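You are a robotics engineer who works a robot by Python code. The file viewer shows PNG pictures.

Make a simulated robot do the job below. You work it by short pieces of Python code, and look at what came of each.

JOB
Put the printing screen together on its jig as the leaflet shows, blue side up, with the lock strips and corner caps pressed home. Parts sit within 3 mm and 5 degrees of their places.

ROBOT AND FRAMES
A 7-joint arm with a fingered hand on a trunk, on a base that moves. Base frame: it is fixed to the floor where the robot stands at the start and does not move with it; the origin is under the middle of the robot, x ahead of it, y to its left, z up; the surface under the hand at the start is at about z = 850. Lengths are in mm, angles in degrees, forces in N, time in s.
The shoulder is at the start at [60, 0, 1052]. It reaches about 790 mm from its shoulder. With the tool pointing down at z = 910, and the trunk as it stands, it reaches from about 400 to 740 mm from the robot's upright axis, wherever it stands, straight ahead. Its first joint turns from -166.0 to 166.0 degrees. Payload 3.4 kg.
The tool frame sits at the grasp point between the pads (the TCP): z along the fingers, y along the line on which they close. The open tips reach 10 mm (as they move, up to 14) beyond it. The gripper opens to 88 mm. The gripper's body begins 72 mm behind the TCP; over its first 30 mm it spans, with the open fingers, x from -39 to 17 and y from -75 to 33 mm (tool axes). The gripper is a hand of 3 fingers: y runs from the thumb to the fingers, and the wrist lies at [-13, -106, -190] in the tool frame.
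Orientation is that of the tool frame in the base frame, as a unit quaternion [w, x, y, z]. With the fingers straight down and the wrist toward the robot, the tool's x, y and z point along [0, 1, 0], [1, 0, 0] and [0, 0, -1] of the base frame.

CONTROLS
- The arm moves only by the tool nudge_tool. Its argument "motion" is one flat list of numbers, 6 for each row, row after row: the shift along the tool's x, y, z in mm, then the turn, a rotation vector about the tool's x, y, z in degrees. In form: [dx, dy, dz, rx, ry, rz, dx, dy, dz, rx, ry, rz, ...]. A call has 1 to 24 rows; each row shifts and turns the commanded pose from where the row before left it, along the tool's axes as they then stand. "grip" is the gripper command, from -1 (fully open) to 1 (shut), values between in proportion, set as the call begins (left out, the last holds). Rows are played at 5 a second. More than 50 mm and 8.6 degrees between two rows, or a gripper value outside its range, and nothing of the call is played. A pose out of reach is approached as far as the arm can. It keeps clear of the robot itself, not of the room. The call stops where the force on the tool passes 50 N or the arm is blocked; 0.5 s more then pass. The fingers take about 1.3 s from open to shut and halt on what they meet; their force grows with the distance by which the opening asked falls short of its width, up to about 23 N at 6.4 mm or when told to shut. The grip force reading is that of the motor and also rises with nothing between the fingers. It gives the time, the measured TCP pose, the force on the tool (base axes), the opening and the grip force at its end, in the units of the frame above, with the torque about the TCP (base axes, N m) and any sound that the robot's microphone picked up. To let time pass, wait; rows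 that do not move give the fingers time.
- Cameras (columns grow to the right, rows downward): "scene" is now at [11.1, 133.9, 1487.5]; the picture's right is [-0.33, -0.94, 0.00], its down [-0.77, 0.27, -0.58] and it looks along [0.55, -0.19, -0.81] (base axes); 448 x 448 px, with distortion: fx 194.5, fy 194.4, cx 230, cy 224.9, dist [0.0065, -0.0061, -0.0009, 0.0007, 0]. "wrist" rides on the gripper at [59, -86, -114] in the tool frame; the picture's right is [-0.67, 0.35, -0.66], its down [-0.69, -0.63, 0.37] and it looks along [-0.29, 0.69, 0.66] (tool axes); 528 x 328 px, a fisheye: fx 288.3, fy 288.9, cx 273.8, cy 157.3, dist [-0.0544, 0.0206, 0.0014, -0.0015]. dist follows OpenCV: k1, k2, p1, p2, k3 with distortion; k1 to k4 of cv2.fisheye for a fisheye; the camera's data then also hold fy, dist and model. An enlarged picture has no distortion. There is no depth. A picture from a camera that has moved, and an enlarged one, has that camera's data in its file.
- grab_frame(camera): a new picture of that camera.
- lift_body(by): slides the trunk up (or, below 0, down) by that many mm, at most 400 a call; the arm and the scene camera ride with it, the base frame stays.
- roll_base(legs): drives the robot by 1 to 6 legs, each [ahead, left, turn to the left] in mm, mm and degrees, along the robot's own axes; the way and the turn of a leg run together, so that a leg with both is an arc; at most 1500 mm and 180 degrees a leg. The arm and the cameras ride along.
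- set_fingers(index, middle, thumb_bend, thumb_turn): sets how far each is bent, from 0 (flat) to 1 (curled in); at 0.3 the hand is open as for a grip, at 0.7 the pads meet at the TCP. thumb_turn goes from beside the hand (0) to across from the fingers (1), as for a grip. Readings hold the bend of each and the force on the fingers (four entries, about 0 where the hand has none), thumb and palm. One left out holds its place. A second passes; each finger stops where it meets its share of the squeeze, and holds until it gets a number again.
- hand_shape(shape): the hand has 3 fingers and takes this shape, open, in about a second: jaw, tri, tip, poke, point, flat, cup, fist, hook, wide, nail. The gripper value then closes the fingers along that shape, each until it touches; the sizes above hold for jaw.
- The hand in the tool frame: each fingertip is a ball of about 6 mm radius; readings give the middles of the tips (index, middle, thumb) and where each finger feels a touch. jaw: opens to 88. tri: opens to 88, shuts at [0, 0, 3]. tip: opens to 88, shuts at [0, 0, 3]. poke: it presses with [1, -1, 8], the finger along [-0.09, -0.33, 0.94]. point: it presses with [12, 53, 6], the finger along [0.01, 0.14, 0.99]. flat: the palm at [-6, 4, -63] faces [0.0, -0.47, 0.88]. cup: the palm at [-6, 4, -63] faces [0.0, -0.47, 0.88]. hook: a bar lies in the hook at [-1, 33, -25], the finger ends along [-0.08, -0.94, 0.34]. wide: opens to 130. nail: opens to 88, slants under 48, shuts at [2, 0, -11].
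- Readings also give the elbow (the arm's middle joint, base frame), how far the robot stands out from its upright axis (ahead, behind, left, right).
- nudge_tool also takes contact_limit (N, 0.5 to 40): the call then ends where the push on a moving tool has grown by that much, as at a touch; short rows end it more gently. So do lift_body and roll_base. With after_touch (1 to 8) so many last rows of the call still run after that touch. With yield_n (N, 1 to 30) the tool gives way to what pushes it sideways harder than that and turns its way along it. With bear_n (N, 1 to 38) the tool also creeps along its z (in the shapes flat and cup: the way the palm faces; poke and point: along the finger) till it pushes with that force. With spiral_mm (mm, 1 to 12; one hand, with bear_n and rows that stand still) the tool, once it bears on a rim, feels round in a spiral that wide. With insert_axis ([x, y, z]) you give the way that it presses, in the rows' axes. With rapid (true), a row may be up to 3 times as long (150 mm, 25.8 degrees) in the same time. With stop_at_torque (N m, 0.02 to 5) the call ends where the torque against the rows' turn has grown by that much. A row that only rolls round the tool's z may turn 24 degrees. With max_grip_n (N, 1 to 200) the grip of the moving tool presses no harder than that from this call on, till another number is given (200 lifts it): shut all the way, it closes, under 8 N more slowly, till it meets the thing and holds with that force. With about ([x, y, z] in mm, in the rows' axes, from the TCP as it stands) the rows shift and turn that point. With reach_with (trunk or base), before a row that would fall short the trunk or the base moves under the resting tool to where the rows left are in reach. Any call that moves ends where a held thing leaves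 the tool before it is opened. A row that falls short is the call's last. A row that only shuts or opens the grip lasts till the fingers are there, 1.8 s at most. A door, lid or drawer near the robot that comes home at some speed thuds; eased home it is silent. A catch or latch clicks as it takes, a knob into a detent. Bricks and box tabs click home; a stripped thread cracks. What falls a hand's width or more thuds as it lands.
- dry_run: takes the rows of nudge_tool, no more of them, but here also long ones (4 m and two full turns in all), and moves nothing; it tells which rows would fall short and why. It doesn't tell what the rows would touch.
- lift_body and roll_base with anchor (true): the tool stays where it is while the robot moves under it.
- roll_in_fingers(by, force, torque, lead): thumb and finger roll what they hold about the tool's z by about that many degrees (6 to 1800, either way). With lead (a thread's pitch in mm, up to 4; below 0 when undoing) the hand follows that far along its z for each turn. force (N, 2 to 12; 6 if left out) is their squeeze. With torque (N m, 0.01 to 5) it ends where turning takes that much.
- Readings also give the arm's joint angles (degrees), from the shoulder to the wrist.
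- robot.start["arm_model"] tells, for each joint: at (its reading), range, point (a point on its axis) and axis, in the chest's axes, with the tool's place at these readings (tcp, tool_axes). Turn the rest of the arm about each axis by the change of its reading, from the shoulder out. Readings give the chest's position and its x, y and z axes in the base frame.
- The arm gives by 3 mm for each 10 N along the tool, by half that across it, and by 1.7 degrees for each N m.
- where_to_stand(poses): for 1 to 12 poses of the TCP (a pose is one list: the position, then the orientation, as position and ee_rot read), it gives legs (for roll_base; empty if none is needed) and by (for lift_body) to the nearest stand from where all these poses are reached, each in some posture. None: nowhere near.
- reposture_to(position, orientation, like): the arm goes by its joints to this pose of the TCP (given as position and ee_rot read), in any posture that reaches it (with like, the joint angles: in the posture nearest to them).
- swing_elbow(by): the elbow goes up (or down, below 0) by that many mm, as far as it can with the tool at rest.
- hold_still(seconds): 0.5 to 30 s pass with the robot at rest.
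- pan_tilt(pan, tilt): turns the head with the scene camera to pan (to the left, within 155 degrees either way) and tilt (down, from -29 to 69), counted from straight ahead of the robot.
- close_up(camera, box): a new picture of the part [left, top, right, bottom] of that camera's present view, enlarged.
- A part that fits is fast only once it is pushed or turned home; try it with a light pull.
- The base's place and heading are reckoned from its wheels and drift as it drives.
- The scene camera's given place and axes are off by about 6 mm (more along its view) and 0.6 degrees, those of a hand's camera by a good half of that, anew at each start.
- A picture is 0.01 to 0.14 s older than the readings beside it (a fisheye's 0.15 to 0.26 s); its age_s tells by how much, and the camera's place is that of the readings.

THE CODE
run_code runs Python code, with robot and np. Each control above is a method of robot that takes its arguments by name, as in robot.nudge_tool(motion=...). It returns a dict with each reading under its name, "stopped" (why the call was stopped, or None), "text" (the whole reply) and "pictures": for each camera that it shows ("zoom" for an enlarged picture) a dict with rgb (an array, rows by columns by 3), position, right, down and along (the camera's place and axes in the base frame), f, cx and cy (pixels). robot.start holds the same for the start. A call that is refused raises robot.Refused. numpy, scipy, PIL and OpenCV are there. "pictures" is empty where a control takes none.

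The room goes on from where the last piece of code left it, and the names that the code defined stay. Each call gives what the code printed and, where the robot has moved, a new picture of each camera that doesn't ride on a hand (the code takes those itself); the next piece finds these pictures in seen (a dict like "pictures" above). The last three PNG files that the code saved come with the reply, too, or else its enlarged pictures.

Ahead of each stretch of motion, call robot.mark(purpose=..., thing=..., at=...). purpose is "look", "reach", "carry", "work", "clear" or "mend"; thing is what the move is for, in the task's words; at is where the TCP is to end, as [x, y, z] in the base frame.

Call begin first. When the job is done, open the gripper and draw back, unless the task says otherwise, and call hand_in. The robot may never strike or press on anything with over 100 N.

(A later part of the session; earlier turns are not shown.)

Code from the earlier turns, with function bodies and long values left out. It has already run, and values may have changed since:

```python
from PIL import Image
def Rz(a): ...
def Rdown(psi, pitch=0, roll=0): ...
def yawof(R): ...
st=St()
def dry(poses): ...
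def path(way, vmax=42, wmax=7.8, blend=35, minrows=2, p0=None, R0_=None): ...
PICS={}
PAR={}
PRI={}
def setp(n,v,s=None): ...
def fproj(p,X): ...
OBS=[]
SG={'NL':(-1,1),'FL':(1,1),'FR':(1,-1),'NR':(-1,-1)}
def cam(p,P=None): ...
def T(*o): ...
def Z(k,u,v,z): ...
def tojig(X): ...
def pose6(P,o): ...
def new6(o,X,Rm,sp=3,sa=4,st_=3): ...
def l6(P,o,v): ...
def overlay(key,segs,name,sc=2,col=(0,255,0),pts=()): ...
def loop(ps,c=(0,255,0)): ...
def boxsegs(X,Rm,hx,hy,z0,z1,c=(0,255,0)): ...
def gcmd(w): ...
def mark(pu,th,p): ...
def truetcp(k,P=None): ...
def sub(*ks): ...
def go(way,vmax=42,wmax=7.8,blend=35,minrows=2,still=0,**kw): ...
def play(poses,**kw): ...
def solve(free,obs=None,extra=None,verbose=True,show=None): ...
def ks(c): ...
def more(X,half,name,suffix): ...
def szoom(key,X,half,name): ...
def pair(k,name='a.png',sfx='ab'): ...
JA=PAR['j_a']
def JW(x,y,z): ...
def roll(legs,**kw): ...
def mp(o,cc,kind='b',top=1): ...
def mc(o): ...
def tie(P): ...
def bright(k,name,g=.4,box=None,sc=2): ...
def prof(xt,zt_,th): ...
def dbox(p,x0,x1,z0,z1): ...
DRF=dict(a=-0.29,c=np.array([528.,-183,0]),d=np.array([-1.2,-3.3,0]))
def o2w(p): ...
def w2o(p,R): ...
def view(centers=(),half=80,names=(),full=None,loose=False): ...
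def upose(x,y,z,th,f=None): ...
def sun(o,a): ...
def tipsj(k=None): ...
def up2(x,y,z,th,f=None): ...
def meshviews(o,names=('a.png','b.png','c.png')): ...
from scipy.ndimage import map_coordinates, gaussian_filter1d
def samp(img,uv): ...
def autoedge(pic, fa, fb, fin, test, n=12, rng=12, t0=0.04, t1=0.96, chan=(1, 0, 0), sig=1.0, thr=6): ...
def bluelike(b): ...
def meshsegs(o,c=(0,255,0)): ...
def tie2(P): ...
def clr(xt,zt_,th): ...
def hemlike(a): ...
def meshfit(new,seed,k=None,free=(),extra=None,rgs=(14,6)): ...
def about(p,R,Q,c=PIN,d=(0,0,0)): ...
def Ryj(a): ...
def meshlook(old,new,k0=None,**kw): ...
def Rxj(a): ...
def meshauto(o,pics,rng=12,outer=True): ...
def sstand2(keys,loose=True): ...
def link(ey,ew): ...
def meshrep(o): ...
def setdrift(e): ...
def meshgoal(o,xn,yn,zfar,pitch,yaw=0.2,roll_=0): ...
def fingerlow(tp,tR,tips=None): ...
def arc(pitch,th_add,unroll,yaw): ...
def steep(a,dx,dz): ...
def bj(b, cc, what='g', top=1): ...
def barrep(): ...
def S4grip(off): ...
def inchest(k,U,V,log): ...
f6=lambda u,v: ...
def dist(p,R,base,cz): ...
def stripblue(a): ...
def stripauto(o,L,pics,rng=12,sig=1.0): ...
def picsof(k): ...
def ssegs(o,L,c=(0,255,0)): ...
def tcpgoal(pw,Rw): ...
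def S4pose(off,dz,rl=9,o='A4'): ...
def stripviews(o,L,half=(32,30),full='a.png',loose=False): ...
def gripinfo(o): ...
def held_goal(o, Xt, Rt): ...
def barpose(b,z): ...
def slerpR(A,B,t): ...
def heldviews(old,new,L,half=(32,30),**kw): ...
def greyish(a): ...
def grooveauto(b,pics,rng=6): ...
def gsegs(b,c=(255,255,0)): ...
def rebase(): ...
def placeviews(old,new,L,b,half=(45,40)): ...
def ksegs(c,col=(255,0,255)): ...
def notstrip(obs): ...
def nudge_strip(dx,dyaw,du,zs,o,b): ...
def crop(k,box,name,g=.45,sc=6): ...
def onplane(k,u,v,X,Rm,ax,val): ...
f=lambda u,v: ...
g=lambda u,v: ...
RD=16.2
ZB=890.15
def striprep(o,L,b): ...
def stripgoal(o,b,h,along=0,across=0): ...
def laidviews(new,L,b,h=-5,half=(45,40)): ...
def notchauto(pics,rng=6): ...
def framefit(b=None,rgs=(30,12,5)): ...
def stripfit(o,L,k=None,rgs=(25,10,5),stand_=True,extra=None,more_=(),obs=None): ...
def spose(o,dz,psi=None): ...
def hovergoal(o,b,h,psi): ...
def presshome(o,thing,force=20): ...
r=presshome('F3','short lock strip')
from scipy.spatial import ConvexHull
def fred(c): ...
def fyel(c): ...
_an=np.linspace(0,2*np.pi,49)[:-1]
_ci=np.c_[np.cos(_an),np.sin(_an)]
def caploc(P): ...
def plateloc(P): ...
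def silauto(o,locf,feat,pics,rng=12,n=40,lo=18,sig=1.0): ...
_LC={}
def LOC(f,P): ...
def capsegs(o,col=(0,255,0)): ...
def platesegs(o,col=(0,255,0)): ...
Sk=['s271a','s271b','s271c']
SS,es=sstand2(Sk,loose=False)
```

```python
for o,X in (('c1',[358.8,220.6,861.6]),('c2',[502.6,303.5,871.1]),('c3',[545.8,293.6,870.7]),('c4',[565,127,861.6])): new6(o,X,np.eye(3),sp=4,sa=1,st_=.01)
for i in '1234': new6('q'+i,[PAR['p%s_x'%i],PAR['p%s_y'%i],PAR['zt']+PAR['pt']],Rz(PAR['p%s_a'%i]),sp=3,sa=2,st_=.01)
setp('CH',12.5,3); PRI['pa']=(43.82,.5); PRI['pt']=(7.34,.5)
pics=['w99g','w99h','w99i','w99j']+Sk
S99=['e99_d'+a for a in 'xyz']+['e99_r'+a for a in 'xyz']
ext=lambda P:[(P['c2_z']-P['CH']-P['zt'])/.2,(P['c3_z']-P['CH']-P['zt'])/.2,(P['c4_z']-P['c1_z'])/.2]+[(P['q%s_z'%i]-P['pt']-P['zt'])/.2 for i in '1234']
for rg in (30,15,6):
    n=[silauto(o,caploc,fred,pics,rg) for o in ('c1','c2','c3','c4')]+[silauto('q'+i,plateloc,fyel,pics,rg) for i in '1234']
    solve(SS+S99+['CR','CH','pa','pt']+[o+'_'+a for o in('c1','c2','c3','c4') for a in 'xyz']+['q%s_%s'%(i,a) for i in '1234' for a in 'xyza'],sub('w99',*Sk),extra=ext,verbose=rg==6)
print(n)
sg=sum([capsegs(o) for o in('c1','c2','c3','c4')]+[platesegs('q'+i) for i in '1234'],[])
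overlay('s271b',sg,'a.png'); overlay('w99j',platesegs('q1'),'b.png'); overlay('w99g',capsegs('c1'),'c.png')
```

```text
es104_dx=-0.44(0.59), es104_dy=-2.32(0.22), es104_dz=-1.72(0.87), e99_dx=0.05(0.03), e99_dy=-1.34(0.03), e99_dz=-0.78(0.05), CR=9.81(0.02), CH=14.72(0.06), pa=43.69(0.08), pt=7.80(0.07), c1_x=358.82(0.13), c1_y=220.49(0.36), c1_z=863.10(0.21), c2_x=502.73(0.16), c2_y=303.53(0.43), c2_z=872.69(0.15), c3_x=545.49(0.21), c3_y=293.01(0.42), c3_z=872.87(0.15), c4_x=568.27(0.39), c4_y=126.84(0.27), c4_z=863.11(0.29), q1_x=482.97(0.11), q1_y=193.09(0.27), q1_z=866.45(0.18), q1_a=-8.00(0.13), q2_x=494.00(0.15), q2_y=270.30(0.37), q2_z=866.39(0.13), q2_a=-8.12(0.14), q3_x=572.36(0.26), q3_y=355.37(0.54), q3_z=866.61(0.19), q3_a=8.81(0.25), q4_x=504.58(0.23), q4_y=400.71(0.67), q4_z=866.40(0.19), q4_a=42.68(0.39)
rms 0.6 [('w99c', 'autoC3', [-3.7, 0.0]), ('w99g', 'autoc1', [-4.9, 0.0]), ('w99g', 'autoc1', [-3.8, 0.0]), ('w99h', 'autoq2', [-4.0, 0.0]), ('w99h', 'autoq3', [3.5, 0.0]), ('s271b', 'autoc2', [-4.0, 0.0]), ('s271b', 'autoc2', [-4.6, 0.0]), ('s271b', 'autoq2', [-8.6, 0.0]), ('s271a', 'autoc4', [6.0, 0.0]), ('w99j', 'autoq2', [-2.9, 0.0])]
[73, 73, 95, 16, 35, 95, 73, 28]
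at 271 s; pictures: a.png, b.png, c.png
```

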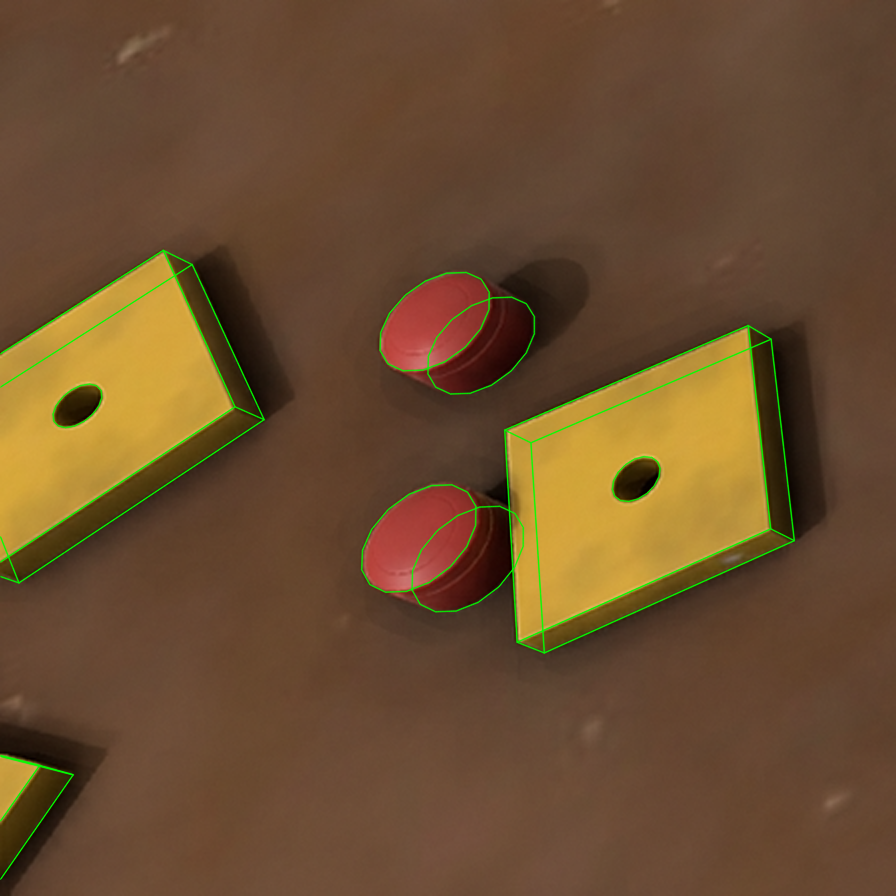

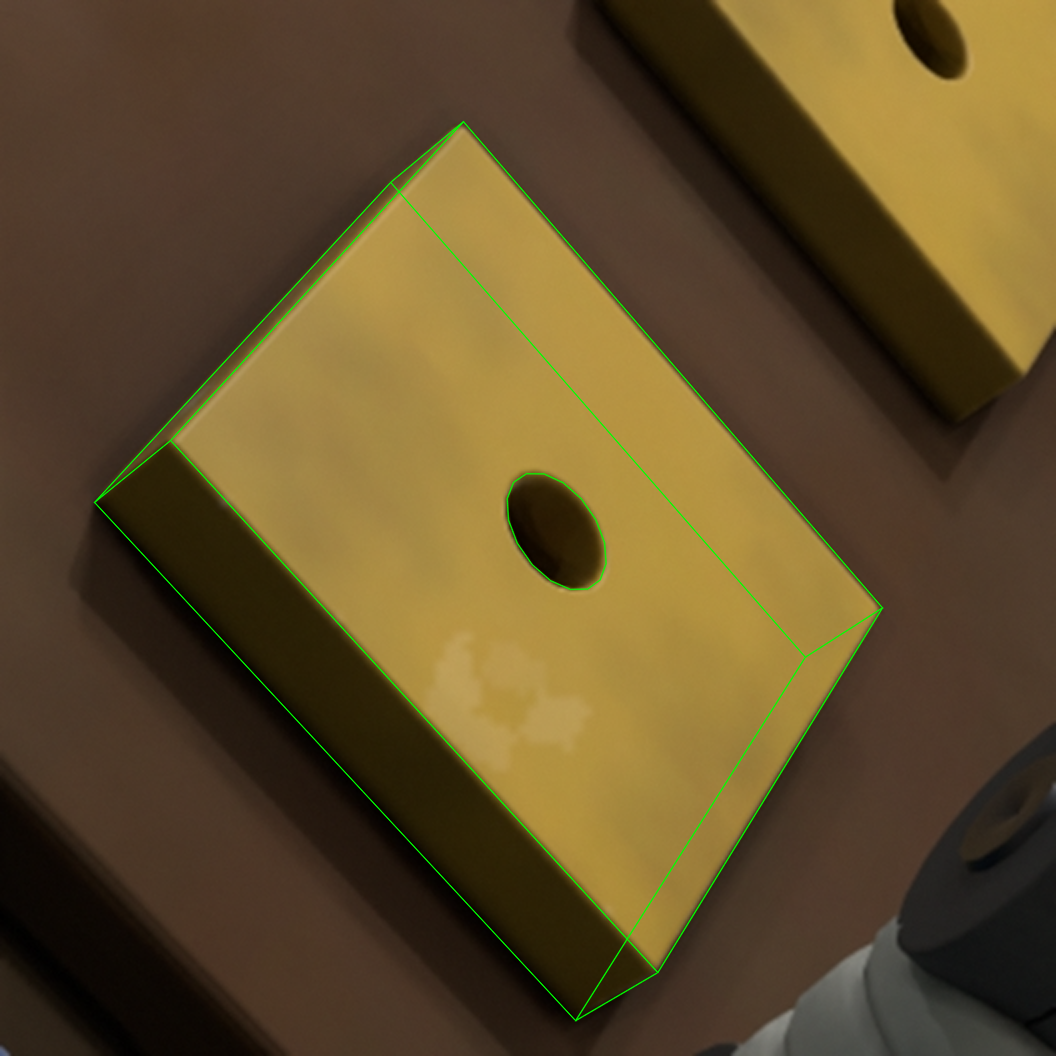

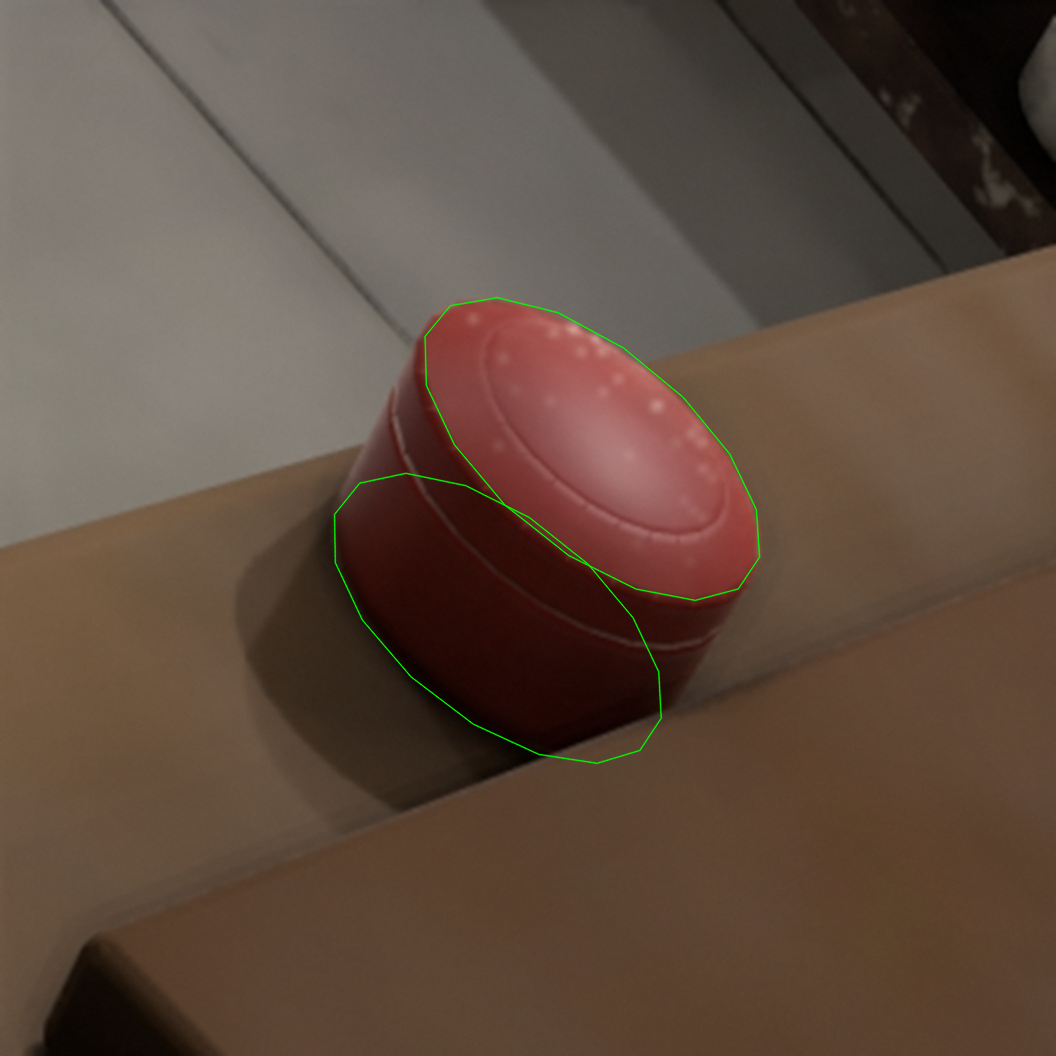

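```python
for o in ['q1','q2','q3','q4','c1','c2','c3','c4']: print(o,tojig(pose6(PAR,o)[0]).round(1),round(PAR[o+'_a']-JA,1))
def KP(c,z): return np.array([PAR['k'+c+'_x'],PAR['k'+c+'_y'],z])
def tasks():
    T_={}
    T_['N']=[(barpose('N',z)[0],[-8]) for z in(903,950)]
    for o,ps in (('q1',[-8]),('q2',[-8]),('q3',[8.8]),('q4',[42.7,-47.3]),('c1',[-98,82]),('c2',[-8,-50,40]),('c3',[-8,-50,40]),('c4',[-8])):
        X=pose6(PAR,o)[0]; T_[o]=[(np.r_[X[:2],z],ps) for z in (X[2],930)]
    for c in ('FL','FR','NL','NR'): T_[c]=[(KP(c,z),[-8,-98,82]) for z in(908,945)]
    return T_
TS=tasks()
def marg(base,cz,verbose=False):
    out={}
    for n,l in TS.items():
        best=max(((min(min(d-250,560-d) for d in [dist(p,Rdown(ps),base,cz) for p,_ in l]),ps) for ps in l[0][1]))
        out[n]=best
    if verbose: print(out)
    return min(v[0] for v in out.values())
res=[]
for xj in range(-540,-380,20):
    for yj in range(60,300,20):
        for cz in (983,930):
            res.append((marg((xj,yj,-8),cz),xj,yj,cz))
res.sort(reverse=True); print(res[:14])
marg((-485,150,-8),983,True); marg((res[0][1],res[0][2],-8),res[0][3],True)
```

```text
q1 [-17.2 267.3 866.4] 0.1
q2 [-17.2 345.3 866.4] -0.0
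q3 [ 48.3 440.6 866.6] 16.9
q4 [-25.2 475.9 866.4] 50.8
c1 [-144.   276.9  863.1] 8.1
c2 [-13.3 379.4 872.7] 8.1
c3 [ 30.5 375.1 872.9] 8.1
c4 [ 76.6 213.8 863.1] 8.1
[(28, -420, 160, 930), (27, -440, 140, 930), (27, -480, 80, 930), (26, -460, 120, 930), (23, -440, 180, 983), (22, -500, 100, 983), (21, -460, 160, 983), (21, -480, 100, 930), (21, -480, 60, 930), (20, -420, 180, 930), (20, -460, 100, 930), (18, -400, 160, 930), (18, -440, 160, 930), (17, -440, 120, 930)]
{'N': (37, -8), 'q1': (77, -8), 'q2': (110, -8), 'q3': (90, 8.8), 'q4': (122, 42.7), 'c1': (111, -98), 'c2': (136, 40), 'c3': (129, -8), 'c4': (139, -8), 'FL': (105, -8), 'FR': (8, -8), 'NL': (113, 82), 'NR': (144, -8)}
{'N': (28, -8), 'q1': (34, -8), 'q2': (68, -8), 'q3': (126, 8.8), 'q4': (129, 42.7), 'c1': (75, -98), 'c2': (134, -50), 'c3': (127, 40), 'c4': (105, -8), 'FL': (142, -8), 'FR': (32, -8), 'NL': (82, 82), 'NR': (142, -8)}
at 271 s; pictures: none, as the robot has not moved
```

```python
rebase(); st.cp[2]-=6
pg,Rg=w2o(*spose('A1',24))
up=st.cp+[0,0,46]
mark('clear','short lock strip',st.cp+[0,0,24])
play([(st.cp+[0,0,10],st.cR),(st.cp+[0,0,26],st.cR)])
ps=path([(up,st.cR),(np.r_[pg[:2],948],Rg),(pg,Rg)],blend=25); t=dry(ps); print(t)
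if 'every row' in t:
    mark('reach','long lock strip',pg)
    r=play(ps,grip=gcmd(40)); print(r['joint angles'])
    for n in 'xyzauv': PRI['A1_'+n]=(PAR['A1_'+n],1.5 if n in 'xy' else .5)
    k=stripviews('A1','AL',half=(36,34)); stripfit('A1','AL'); gripinfo('A1'); overlay(k,ssegs('A1','AL'),'a.png'); pair(k,'b.png')
```

```text
t 271.8 stop: None | p [481.1  79.  928.4] yaw 82.7 tz [-0.4  0.3] | F [-0.1, -0.5, 0.1] T [0.01, -0.03, -0.01] w 0.0 g 12.5 | cmd-meas [1.8 2.1 1.2]
    ["joints allow a turn about the tool's z of: [50.0, -130.0]"]
every row is in reach
fingertips at the last pose, as now bent (base frame): [[451.0, -455.0, 900.0], [455.0, -470.0, 899.0], [452.0, -463.0, 902.0]]
t 276.3 stop: None | p [ 452.  -458.5  901.6] yaw -8.4 tz [-0.3  0. ] | F [0.3, 0.1, 0.1] T [-0.01, -0.03, 0.02] w 37.8 g 0.0 | cmd-meas [ 1.7 -0.2  1.9]
    ["joints allow a turn about the tool's z of: [170.0, -90.0]"]
[28.6, 20.8, -16.9, 99.7, 49.6, 46.4, -81.8]
view w105
e105_dx=-3.76(1.11), e105_dy=-3.54(1.17), e105_dz=-0.62(0.49), A1_x=447.02(1.11), A1_y=-461.10(1.17), A1_z=876.52(0.48), A1_a=-8.95(0.12), A1_u=0.00(0.13), A1_v=-0.33(0.28)
rms 0.2 []
75 in hand [ 1.5 -1.7 24.6]
tips in part frame [[26.6, 3.9, 20.4], [27.2, -11.8, 21.6], [-23.1, -2.3, 23.3]]
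at 276 s; pictures: scene, a.png, b.png
```

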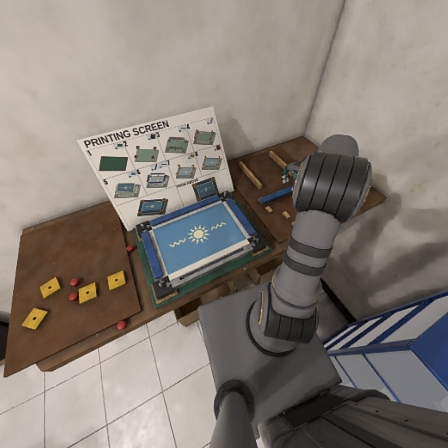

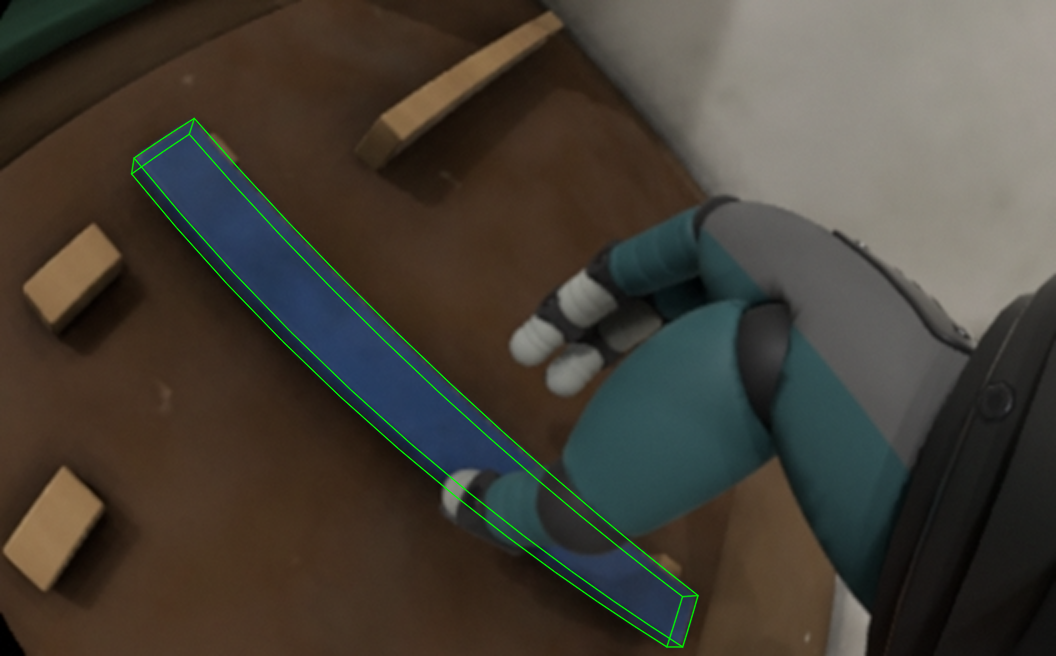

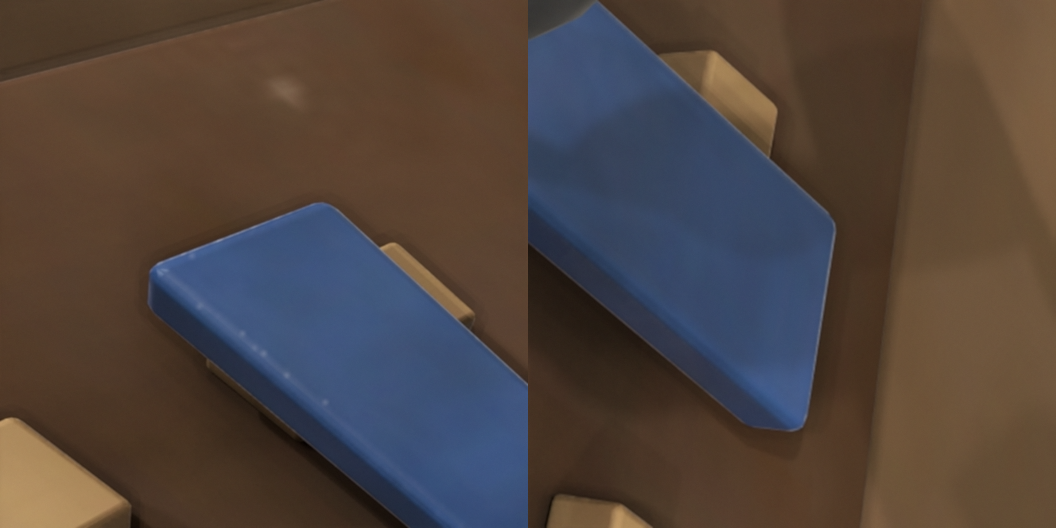

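```python
rebase(); GP=np.array([-1.5,-1.0,3.])
pg,Rg=w2o(*spose('A1',-3.4,psi=PAR['A1_a']+.5)); print(pg-st.cp)
mark('reach','long lock strip',pg)
r=go([(pg,Rg)],vmax=14,contact_limit=5)
if not r['stopped']:
    r=play([(st.cp,st.cR)],grip=1,max_grip_n=12); print(st.last['fingertips'],st.last['finger forces'])
    X,Rm=pose6(PAR,'A1'); new6('B1',X,Rm,sp=3,sa=3,st_=3)
    k=stripviews('B1','AL',half=(36,34)); stripfit('B1','AL',stand_=False); gripinfo('B1'); overlay(k,ssegs('B1','AL'),'a.png')
    print(PAR['B1_a']-yawof(truetcp(k)[1]))
```

```text
[ -0.4   3.1 -25. ]
t 277.8 stop: None | p [ 452.4 -455.9  877.1] yaw -8.4 tz [-0.2  0.1] | F [0.1, 0.2, -0.1] T [-0.02, 0.03, 0.02] w 37.8 g 0.0 | cmd-meas [-0.  -1.3 -1. ]
    ["joints allow a turn about the tool's z of: [180.0, -100.0]"]
t 279.2 stop: None | p [ 452.3 -456.   877.2] yaw -8.4 tz [-0.3  0. ] | F [0.2, 0.9, 0.1] T [-0.04, 0.0, -0.02] w 19.9 g 11.9 | cmd-meas [ 0.1 -1.2 -1.1]
    ['mean force: [0.2, -0.12, -0.08]', 'touch: [[4.7, 11.3, 3.6], [-9.0, 10.3, 3.2], [0.0, -14.1, 1.9]]', "joints allow a turn about the tool's z of: [180.0, -100.0]"]
[[4.5, 13.6, 4.0], [-9.6, 14.3, 3.7], [-0.1, -18.7, 2.2]] [6.7, 1.4, 0.0, 0.0, 8.3, 0.1]
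view w106
B1_x=444.69(0.10), B1_y=-460.51(0.19), B1_z=877.27(0.11), B1_a=-8.91(0.07), B1_u=-0.03(0.11), B1_v=0.06(0.30)
rms 0.25 []
69 in hand [-2.2 -3.2 -0.2]
tips in part frame [[16.8, 6.7, -4.2], [17.5, -7.4, -4.0], [-15.5, 2.1, -2.3]]
-0.1178479167120976
at 279 s; pictures: scene, a.png
```

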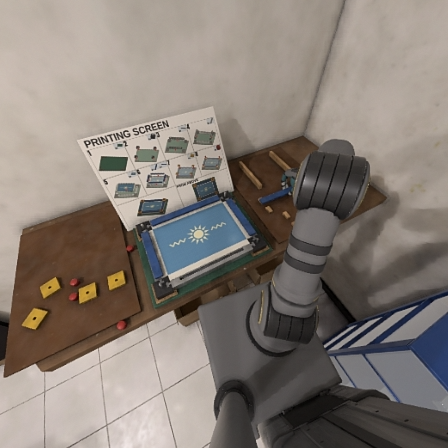

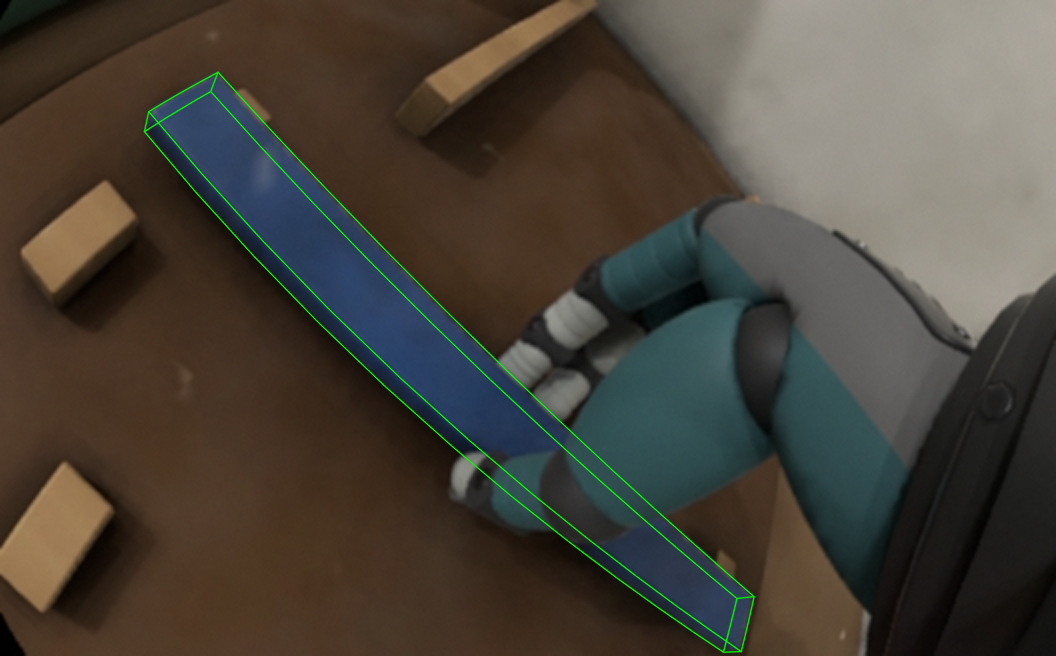

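```python
rebase()
XN,RN=barpose('N',ZB+RD+8)
mark('carry','long lock strip',XN)
r=go([(np.r_[st.cp[:2],958],st.cR)],vmax=30)
print(r['finger forces'],r['gripper_width'])
b=np.array(r['robot x, y, heading'],float); d=w2o(JW(-445,172,0),np.eye(3))[0]-np.r_[b[:2],0]; leg=Rz(-b[2])@d; print(leg)
r=roll([[float(leg[0]),float(leg[1]),0]])
k=heldviews('B1','C1','AL',half=(36,34),loose=True)
overlay(k,ssegs('C1','AL')+gsegs('N')+sum([ksegs(c) for c in SG],[])+meshsegs('m13'),'a.png')
```

```text
t 280.8 stop: None | p [ 451.7 -457.3  958.5] yaw -8.4 tz [-0.5  0.2] | F [-0.1, 0.2, -0.9] T [0.02, -0.01, -0.01] w 17.3 g 11.7 | cmd-meas [ 0.6  1.  -0.5]
    ['touch: [[6.3, 9.6, 4.2], [-8.7, 10.0, 2.6], [0.4, -13.9, 2.9]]', "joints allow a turn about the tool's z of: [170.0, -80.0]"]
[8.5, 2.8, 0.0, 0.1, 11.6, 0.0] 17.3
[-97.9 230.8   0. ]
t 282.9 stop: None | p [ 421. -208.  958.] yaw -8.3 tz [-0.3  0. ] | F [-0.1, 0.5, -1.0] T [-0.01, 0.04, 0.0] w 17.5 g 12.7 | cmd-meas [3.6 1.1 0. ]
    ['touch: [[4.4, 10.5, 4.1], [-8.4, 9.8, 2.8], [0.9, -14.4, 3.0]]']
base [ 46.3 156.9 -15.6] jig [-444.  170.] [27.2, 16.3, -18.5, 94.9, 43.0, 52.8, -73.1] [508.0, 258.0, 281.0, 327.0]
view w107
at 283 s; pictures: scene, a.png
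```

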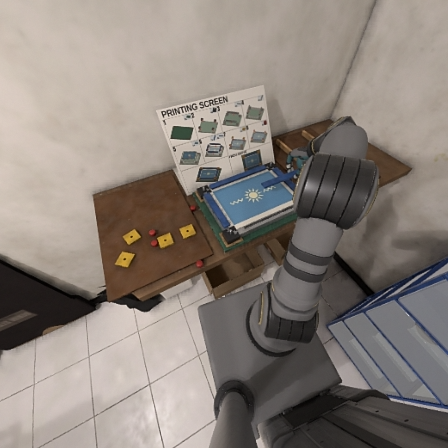

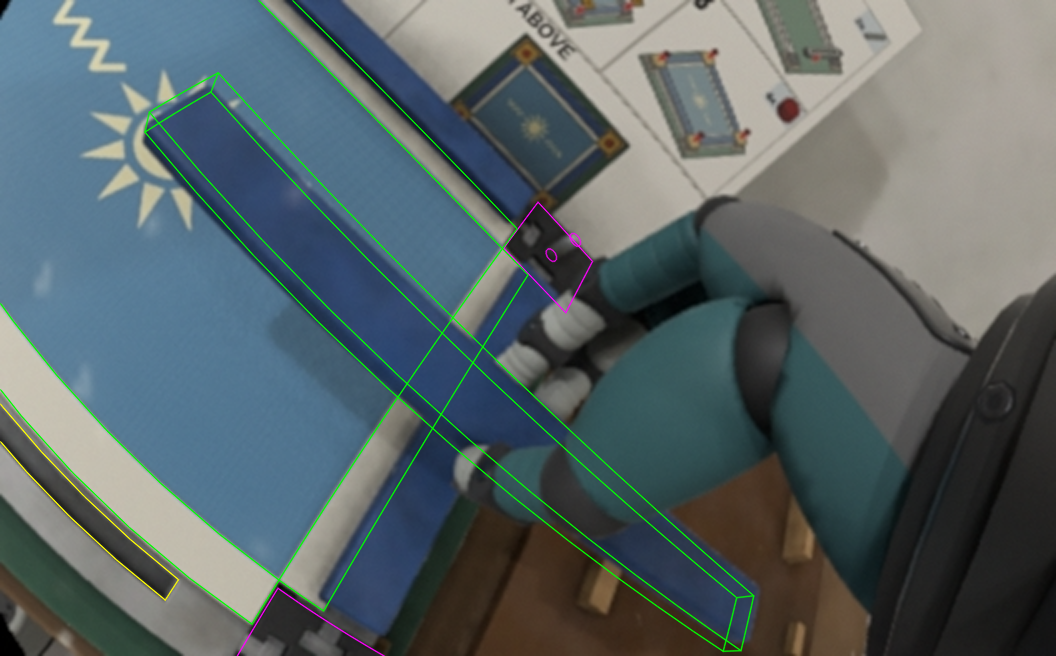

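```python
more(bj('N','NR')(PAR),36,None,'d'); more(mp('m13','NR')(PAR),36,None,'e'); more(mp('m13','FR')(PAR),30,None,'f'); more((25,215),36,None,'g'); more((305,55),55,'c.png','h')
framefit('N'); print(DRF); setdrift(st.e); print(DRF); barrep()
stripfit('C1','AL',stand_=False); gripinfo('C1'); print(PAR['C1_a']-yawof(truetcp(st.k)[1]))
overlay(st.k,ssegs('C1','AL')+gsegs('N')+sum([ksegs(c) for c in SG],[]),'a.png'); overlay(st.k+'d',gsegs('N'),'b.png')
rebase(); pg,Rg=hovergoal('C1','N',6,-8)
ps=path([(np.r_[pg[:2],946],Rg),(pg,Rg)],blend=15); print(len(ps),dry(ps))
```

```text
e107_dx=-2.40(0.05), e107_dy=-2.50(0.08), e107_dz=-1.35(0.18), e107_rz=-0.46(0.02)
rms 0.44 [('w107d', 'autogN', [3.6, 0.0])]
mesh pts 84 notch pts 12 groove pts 17
{'a': -0.37361144184048733, 'c': array([ 571.3, -105.7,    0. ]), 'd': array([-1.9, -3.3,  0. ])}
{'a': -0.4598508684512663, 'c': array([ 420.7, -208. ,    0. ]), 'd': array([-2.4, -2.5,  0. ])}
F [110.14, 0.04] 0.26
N [-110.6, -0.91] 0.18
L [-0.1, 150.28] 0.36
R [-0.53, -150.92] 0.3
C1_x=416.29(0.10), C1_y=-210.81(0.20), C1_z=956.27(0.12), C1_a=-8.30(0.07), C1_u=-2.23(0.11), C1_v=0.57(0.26)
rms 0.44 [('w107a', 'autoC1', [2.9, 0.0]), ('w107d', 'autogN', [3.6, 0.0])]
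66 in hand [-0.6 -1.9  0.7]
tips in part frame [[15.2, 4.3, -3.3], [15.9, -8.3, -2.9], [-16.0, 2.1, -2.2]]
0.4584533409116798
7 every row is in reach
fingertips at the last pose, as now bent (base frame): [[368.0, -54.0, 910.0], [367.0, -67.0, 911.0], [337.0, -52.0, 911.0]]
at 283 s; pictures: scene, c.png, a.png, b.png
```

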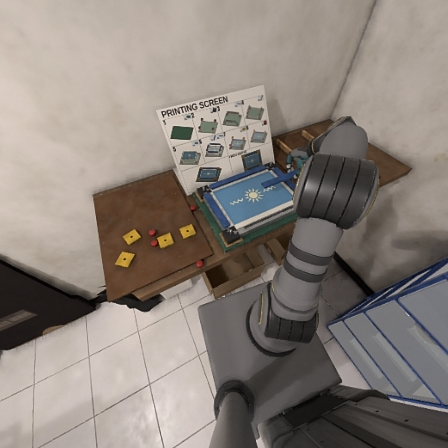

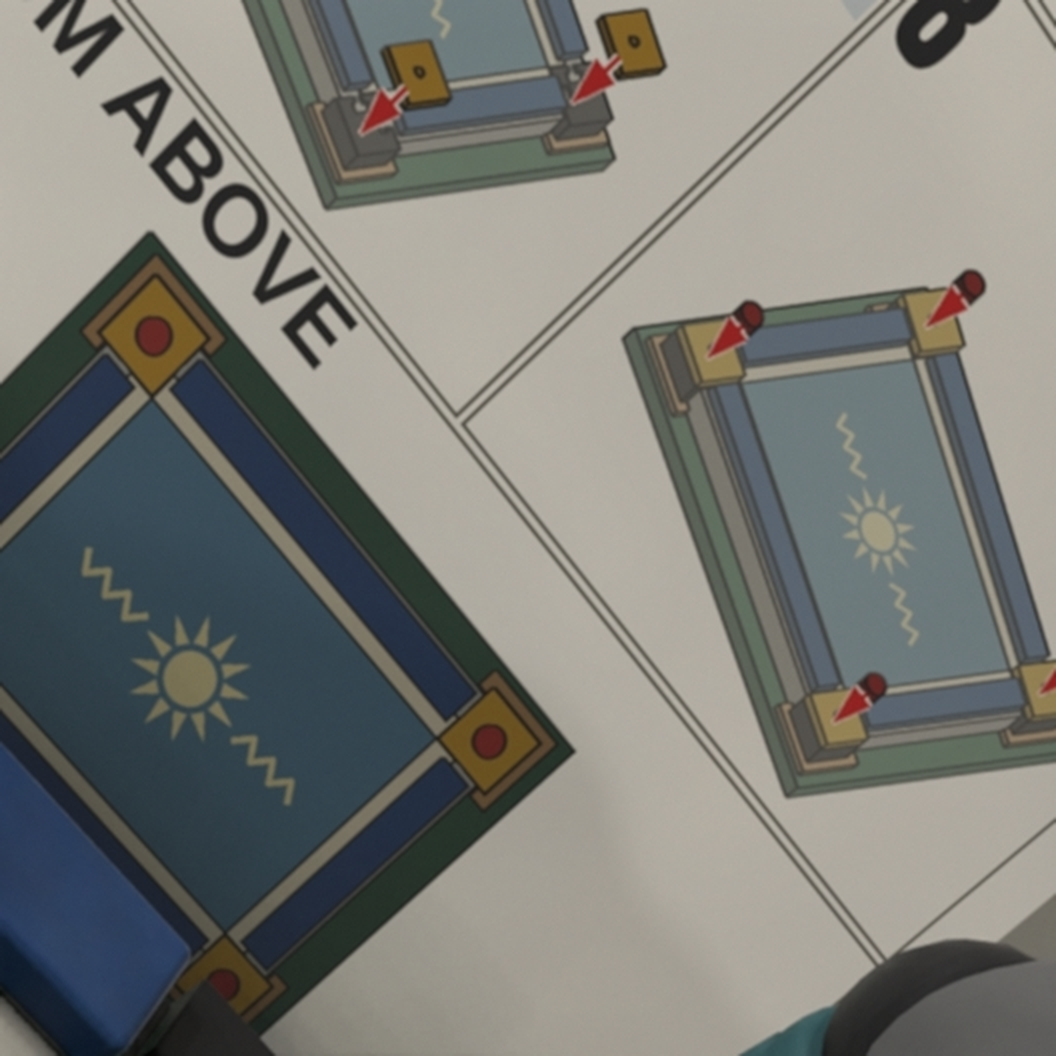

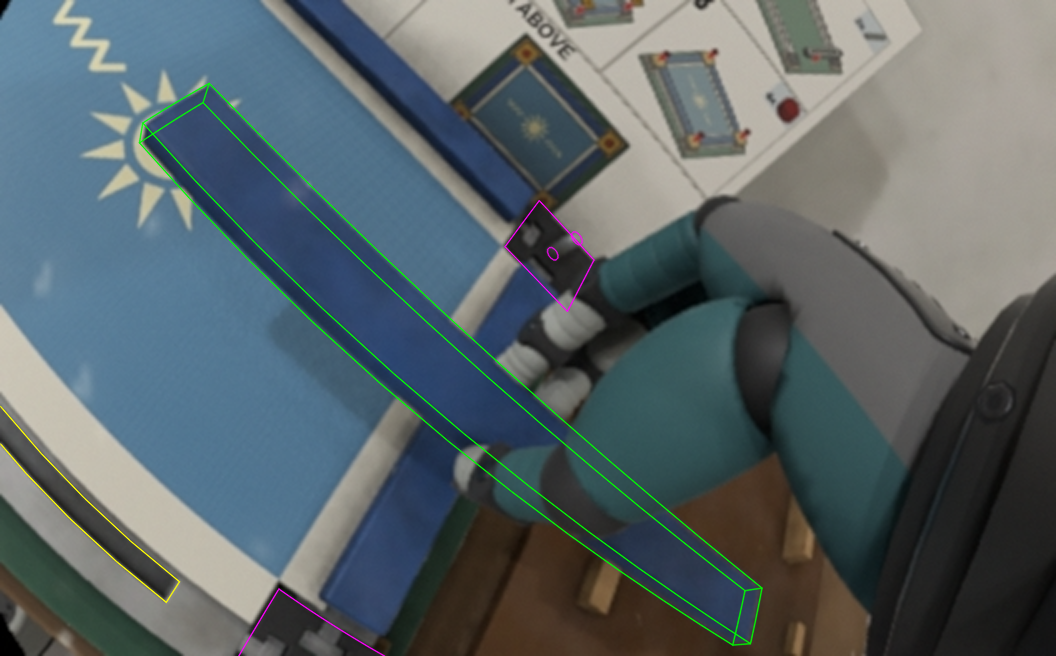

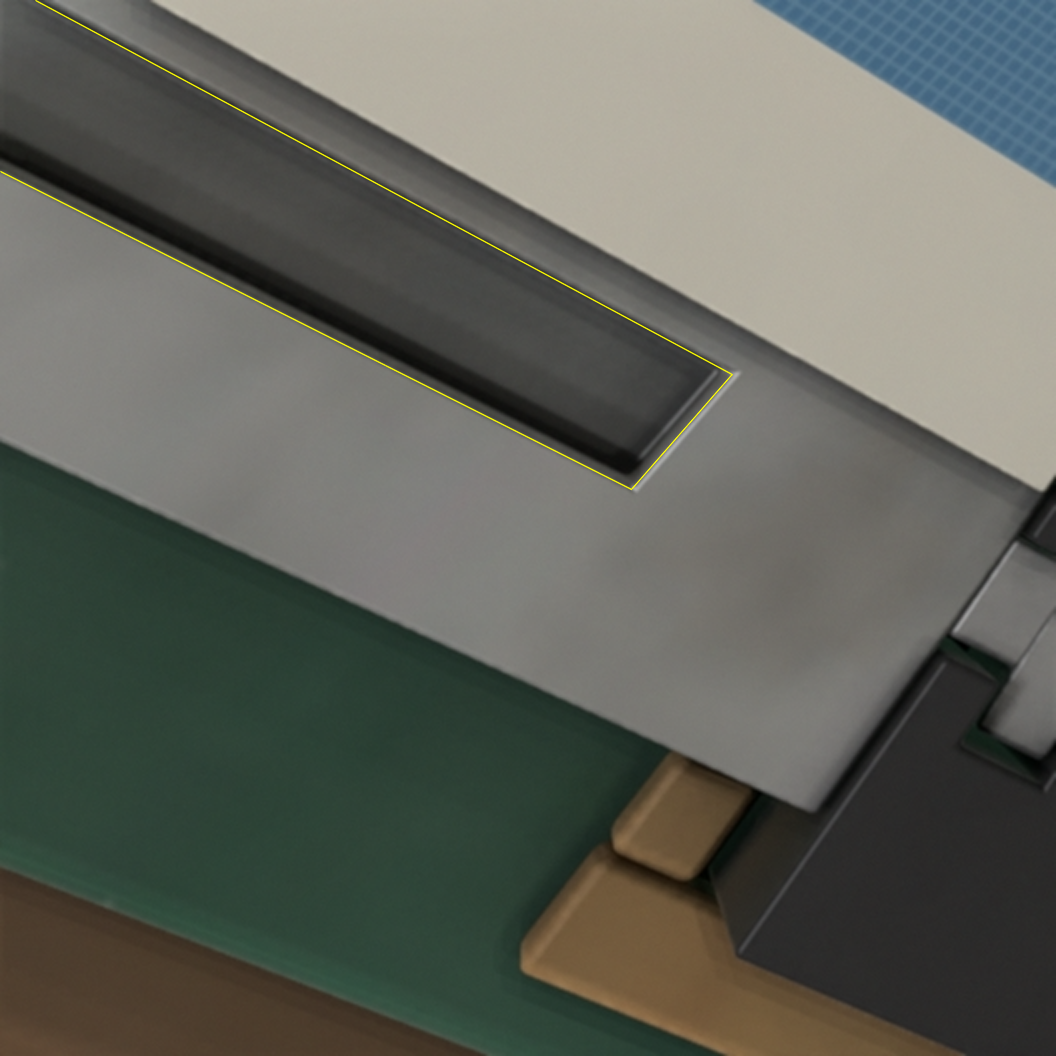

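```python
pg,Rg=hovergoal('C1','N',7,-8)
ps=path([(np.r_[pg[:2],948],Rg),(pg,Rg)],blend=15,vmax=36)
mark('carry','long lock strip',pg)
r=play(ps); print(r['joint angles'],r['chest position'])
k=placeviews('C1','D1','AL','N',half=(36,34)); framefit('N'); stripfit('D1','AL',stand_=False); striprep('D1','AL','N'); gripinfo('D1')
overlay(k,ssegs('D1','AL')+gsegs('N')+ksegs('NR')+ksegs('NL'),'a.png'); pair(k,'b.png','ab'); pair(k,'c.png','de')
```

```text
t 284.9 stop: None | p [355.6 -56.4 916.2] yaw -8.1 tz [0.6 2.1] | F [-0.5, 0.3, -0.3] T [0.0, 0.04, 0.0] w 17.0 g 11.8 | cmd-meas [ 0.2 -0.6 -2.1]
    ['touch: [[4.0, 9.9, 3.5], [-9.1, 10.5, 4.0], [-0.7, -14.2, 3.9]]', "joints allow a turn about the tool's z of: [240.0, -140.0]"]
[21.4, -15.1, -16.3, 137.3, 39.5, 37.8, -72.7] [44.9, 158.6, 983.4]
view w108
e108_dx=-0.81(0.15), e108_dy=-1.51(0.17), e108_dz=1.13(0.10), e108_rz=-0.48(0.07)
rms 0.35 []
mesh pts 39 notch pts 2 groove pts 14
D1_x=351.83(0.07), D1_y=-58.95(0.15), D1_z=916.77(0.08), D1_a=-10.02(0.06), D1_u=1.93(0.08), D1_v=0.88(0.19)
rms 0.44 []
107 in hand [-1.5 -1.8  0.8]
rib ends vs groove (across, along, up) [[2.46, 0.34, 13.82], [-4.79, 0.58, 7.03]] dyaw -2.05 u 1.93 v 0.88 top z 916.77
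tips in part frame [[15.1, 5.5, -3.2], [15.1, -7.5, -1.8], [-16.1, 2.4, -2.5]]
at 285 s; pictures: scene, a.png, b.png, c.png
```

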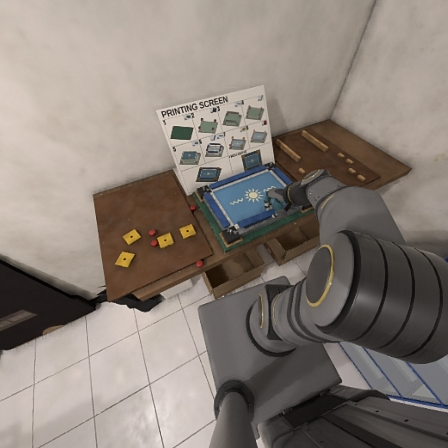

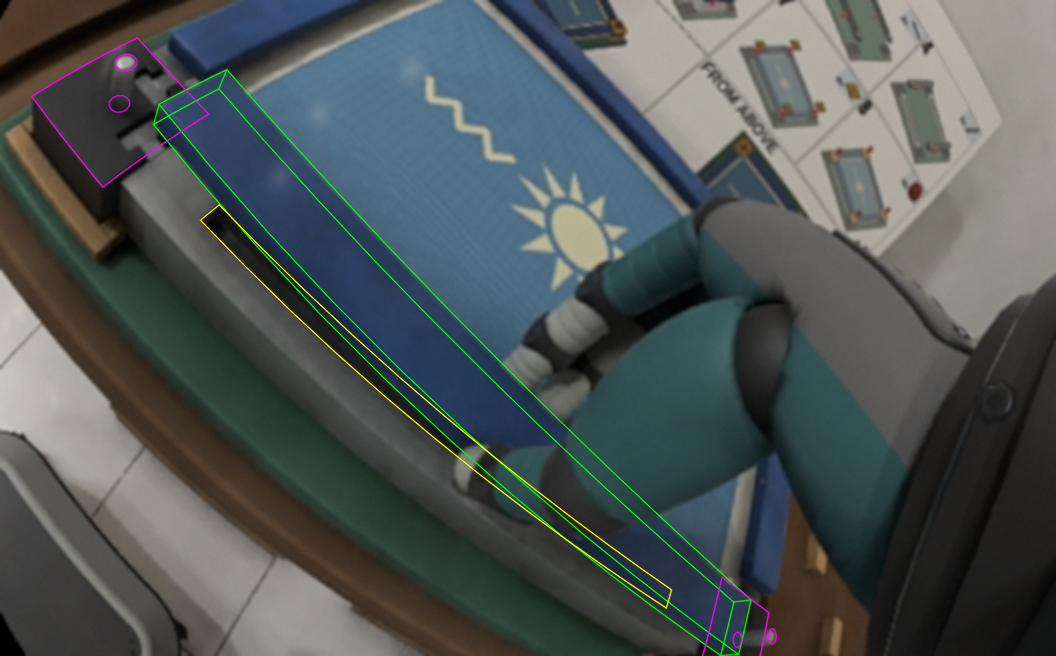

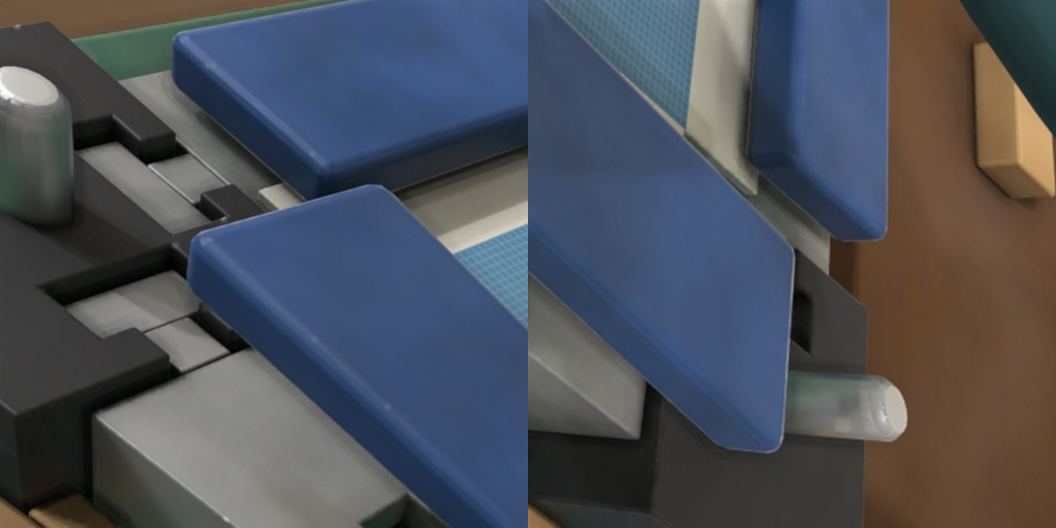

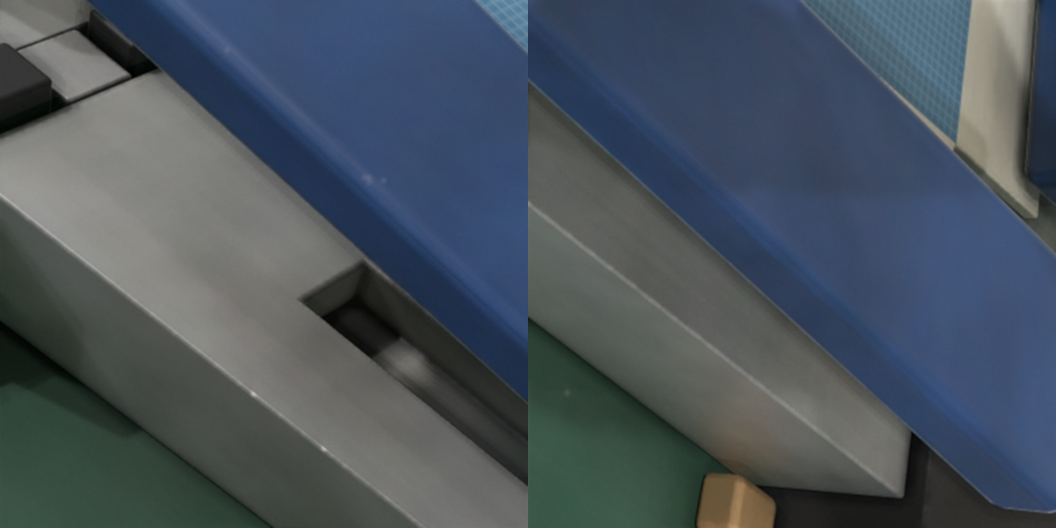

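```python
def ov(keys,segs,name):
    ims=[]
    for kk in keys:
        overlay(kk,segs,'/tmp/_o.png',sc=1); ims.append(np.asarray(Image.open('/tmp/_o.png').convert('RGB')))
    Image.fromarray(np.hstack([np.asarray(Image.fromarray(i).resize((int(i.shape[1]*528/i.shape[0]),528))) for i in ims])).save(name)
k=st.k
more(ks('NL')(PAR),26,None,'g'); more(ks('NR')(PAR),22,None,'h')
sg=gsegs('N')+ksegs('NR')+ksegs('NL')+ssegs('G3','AS',(255,255,0))+ssegs('G2','AS',(255,255,0))
ov([k+'a',k+'b'],sg,'a.png'); ov([k+'d',k+'g'],sg,'b.png')
```

```text
at 285 s; pictures: a.png, _o.png, b.png
```

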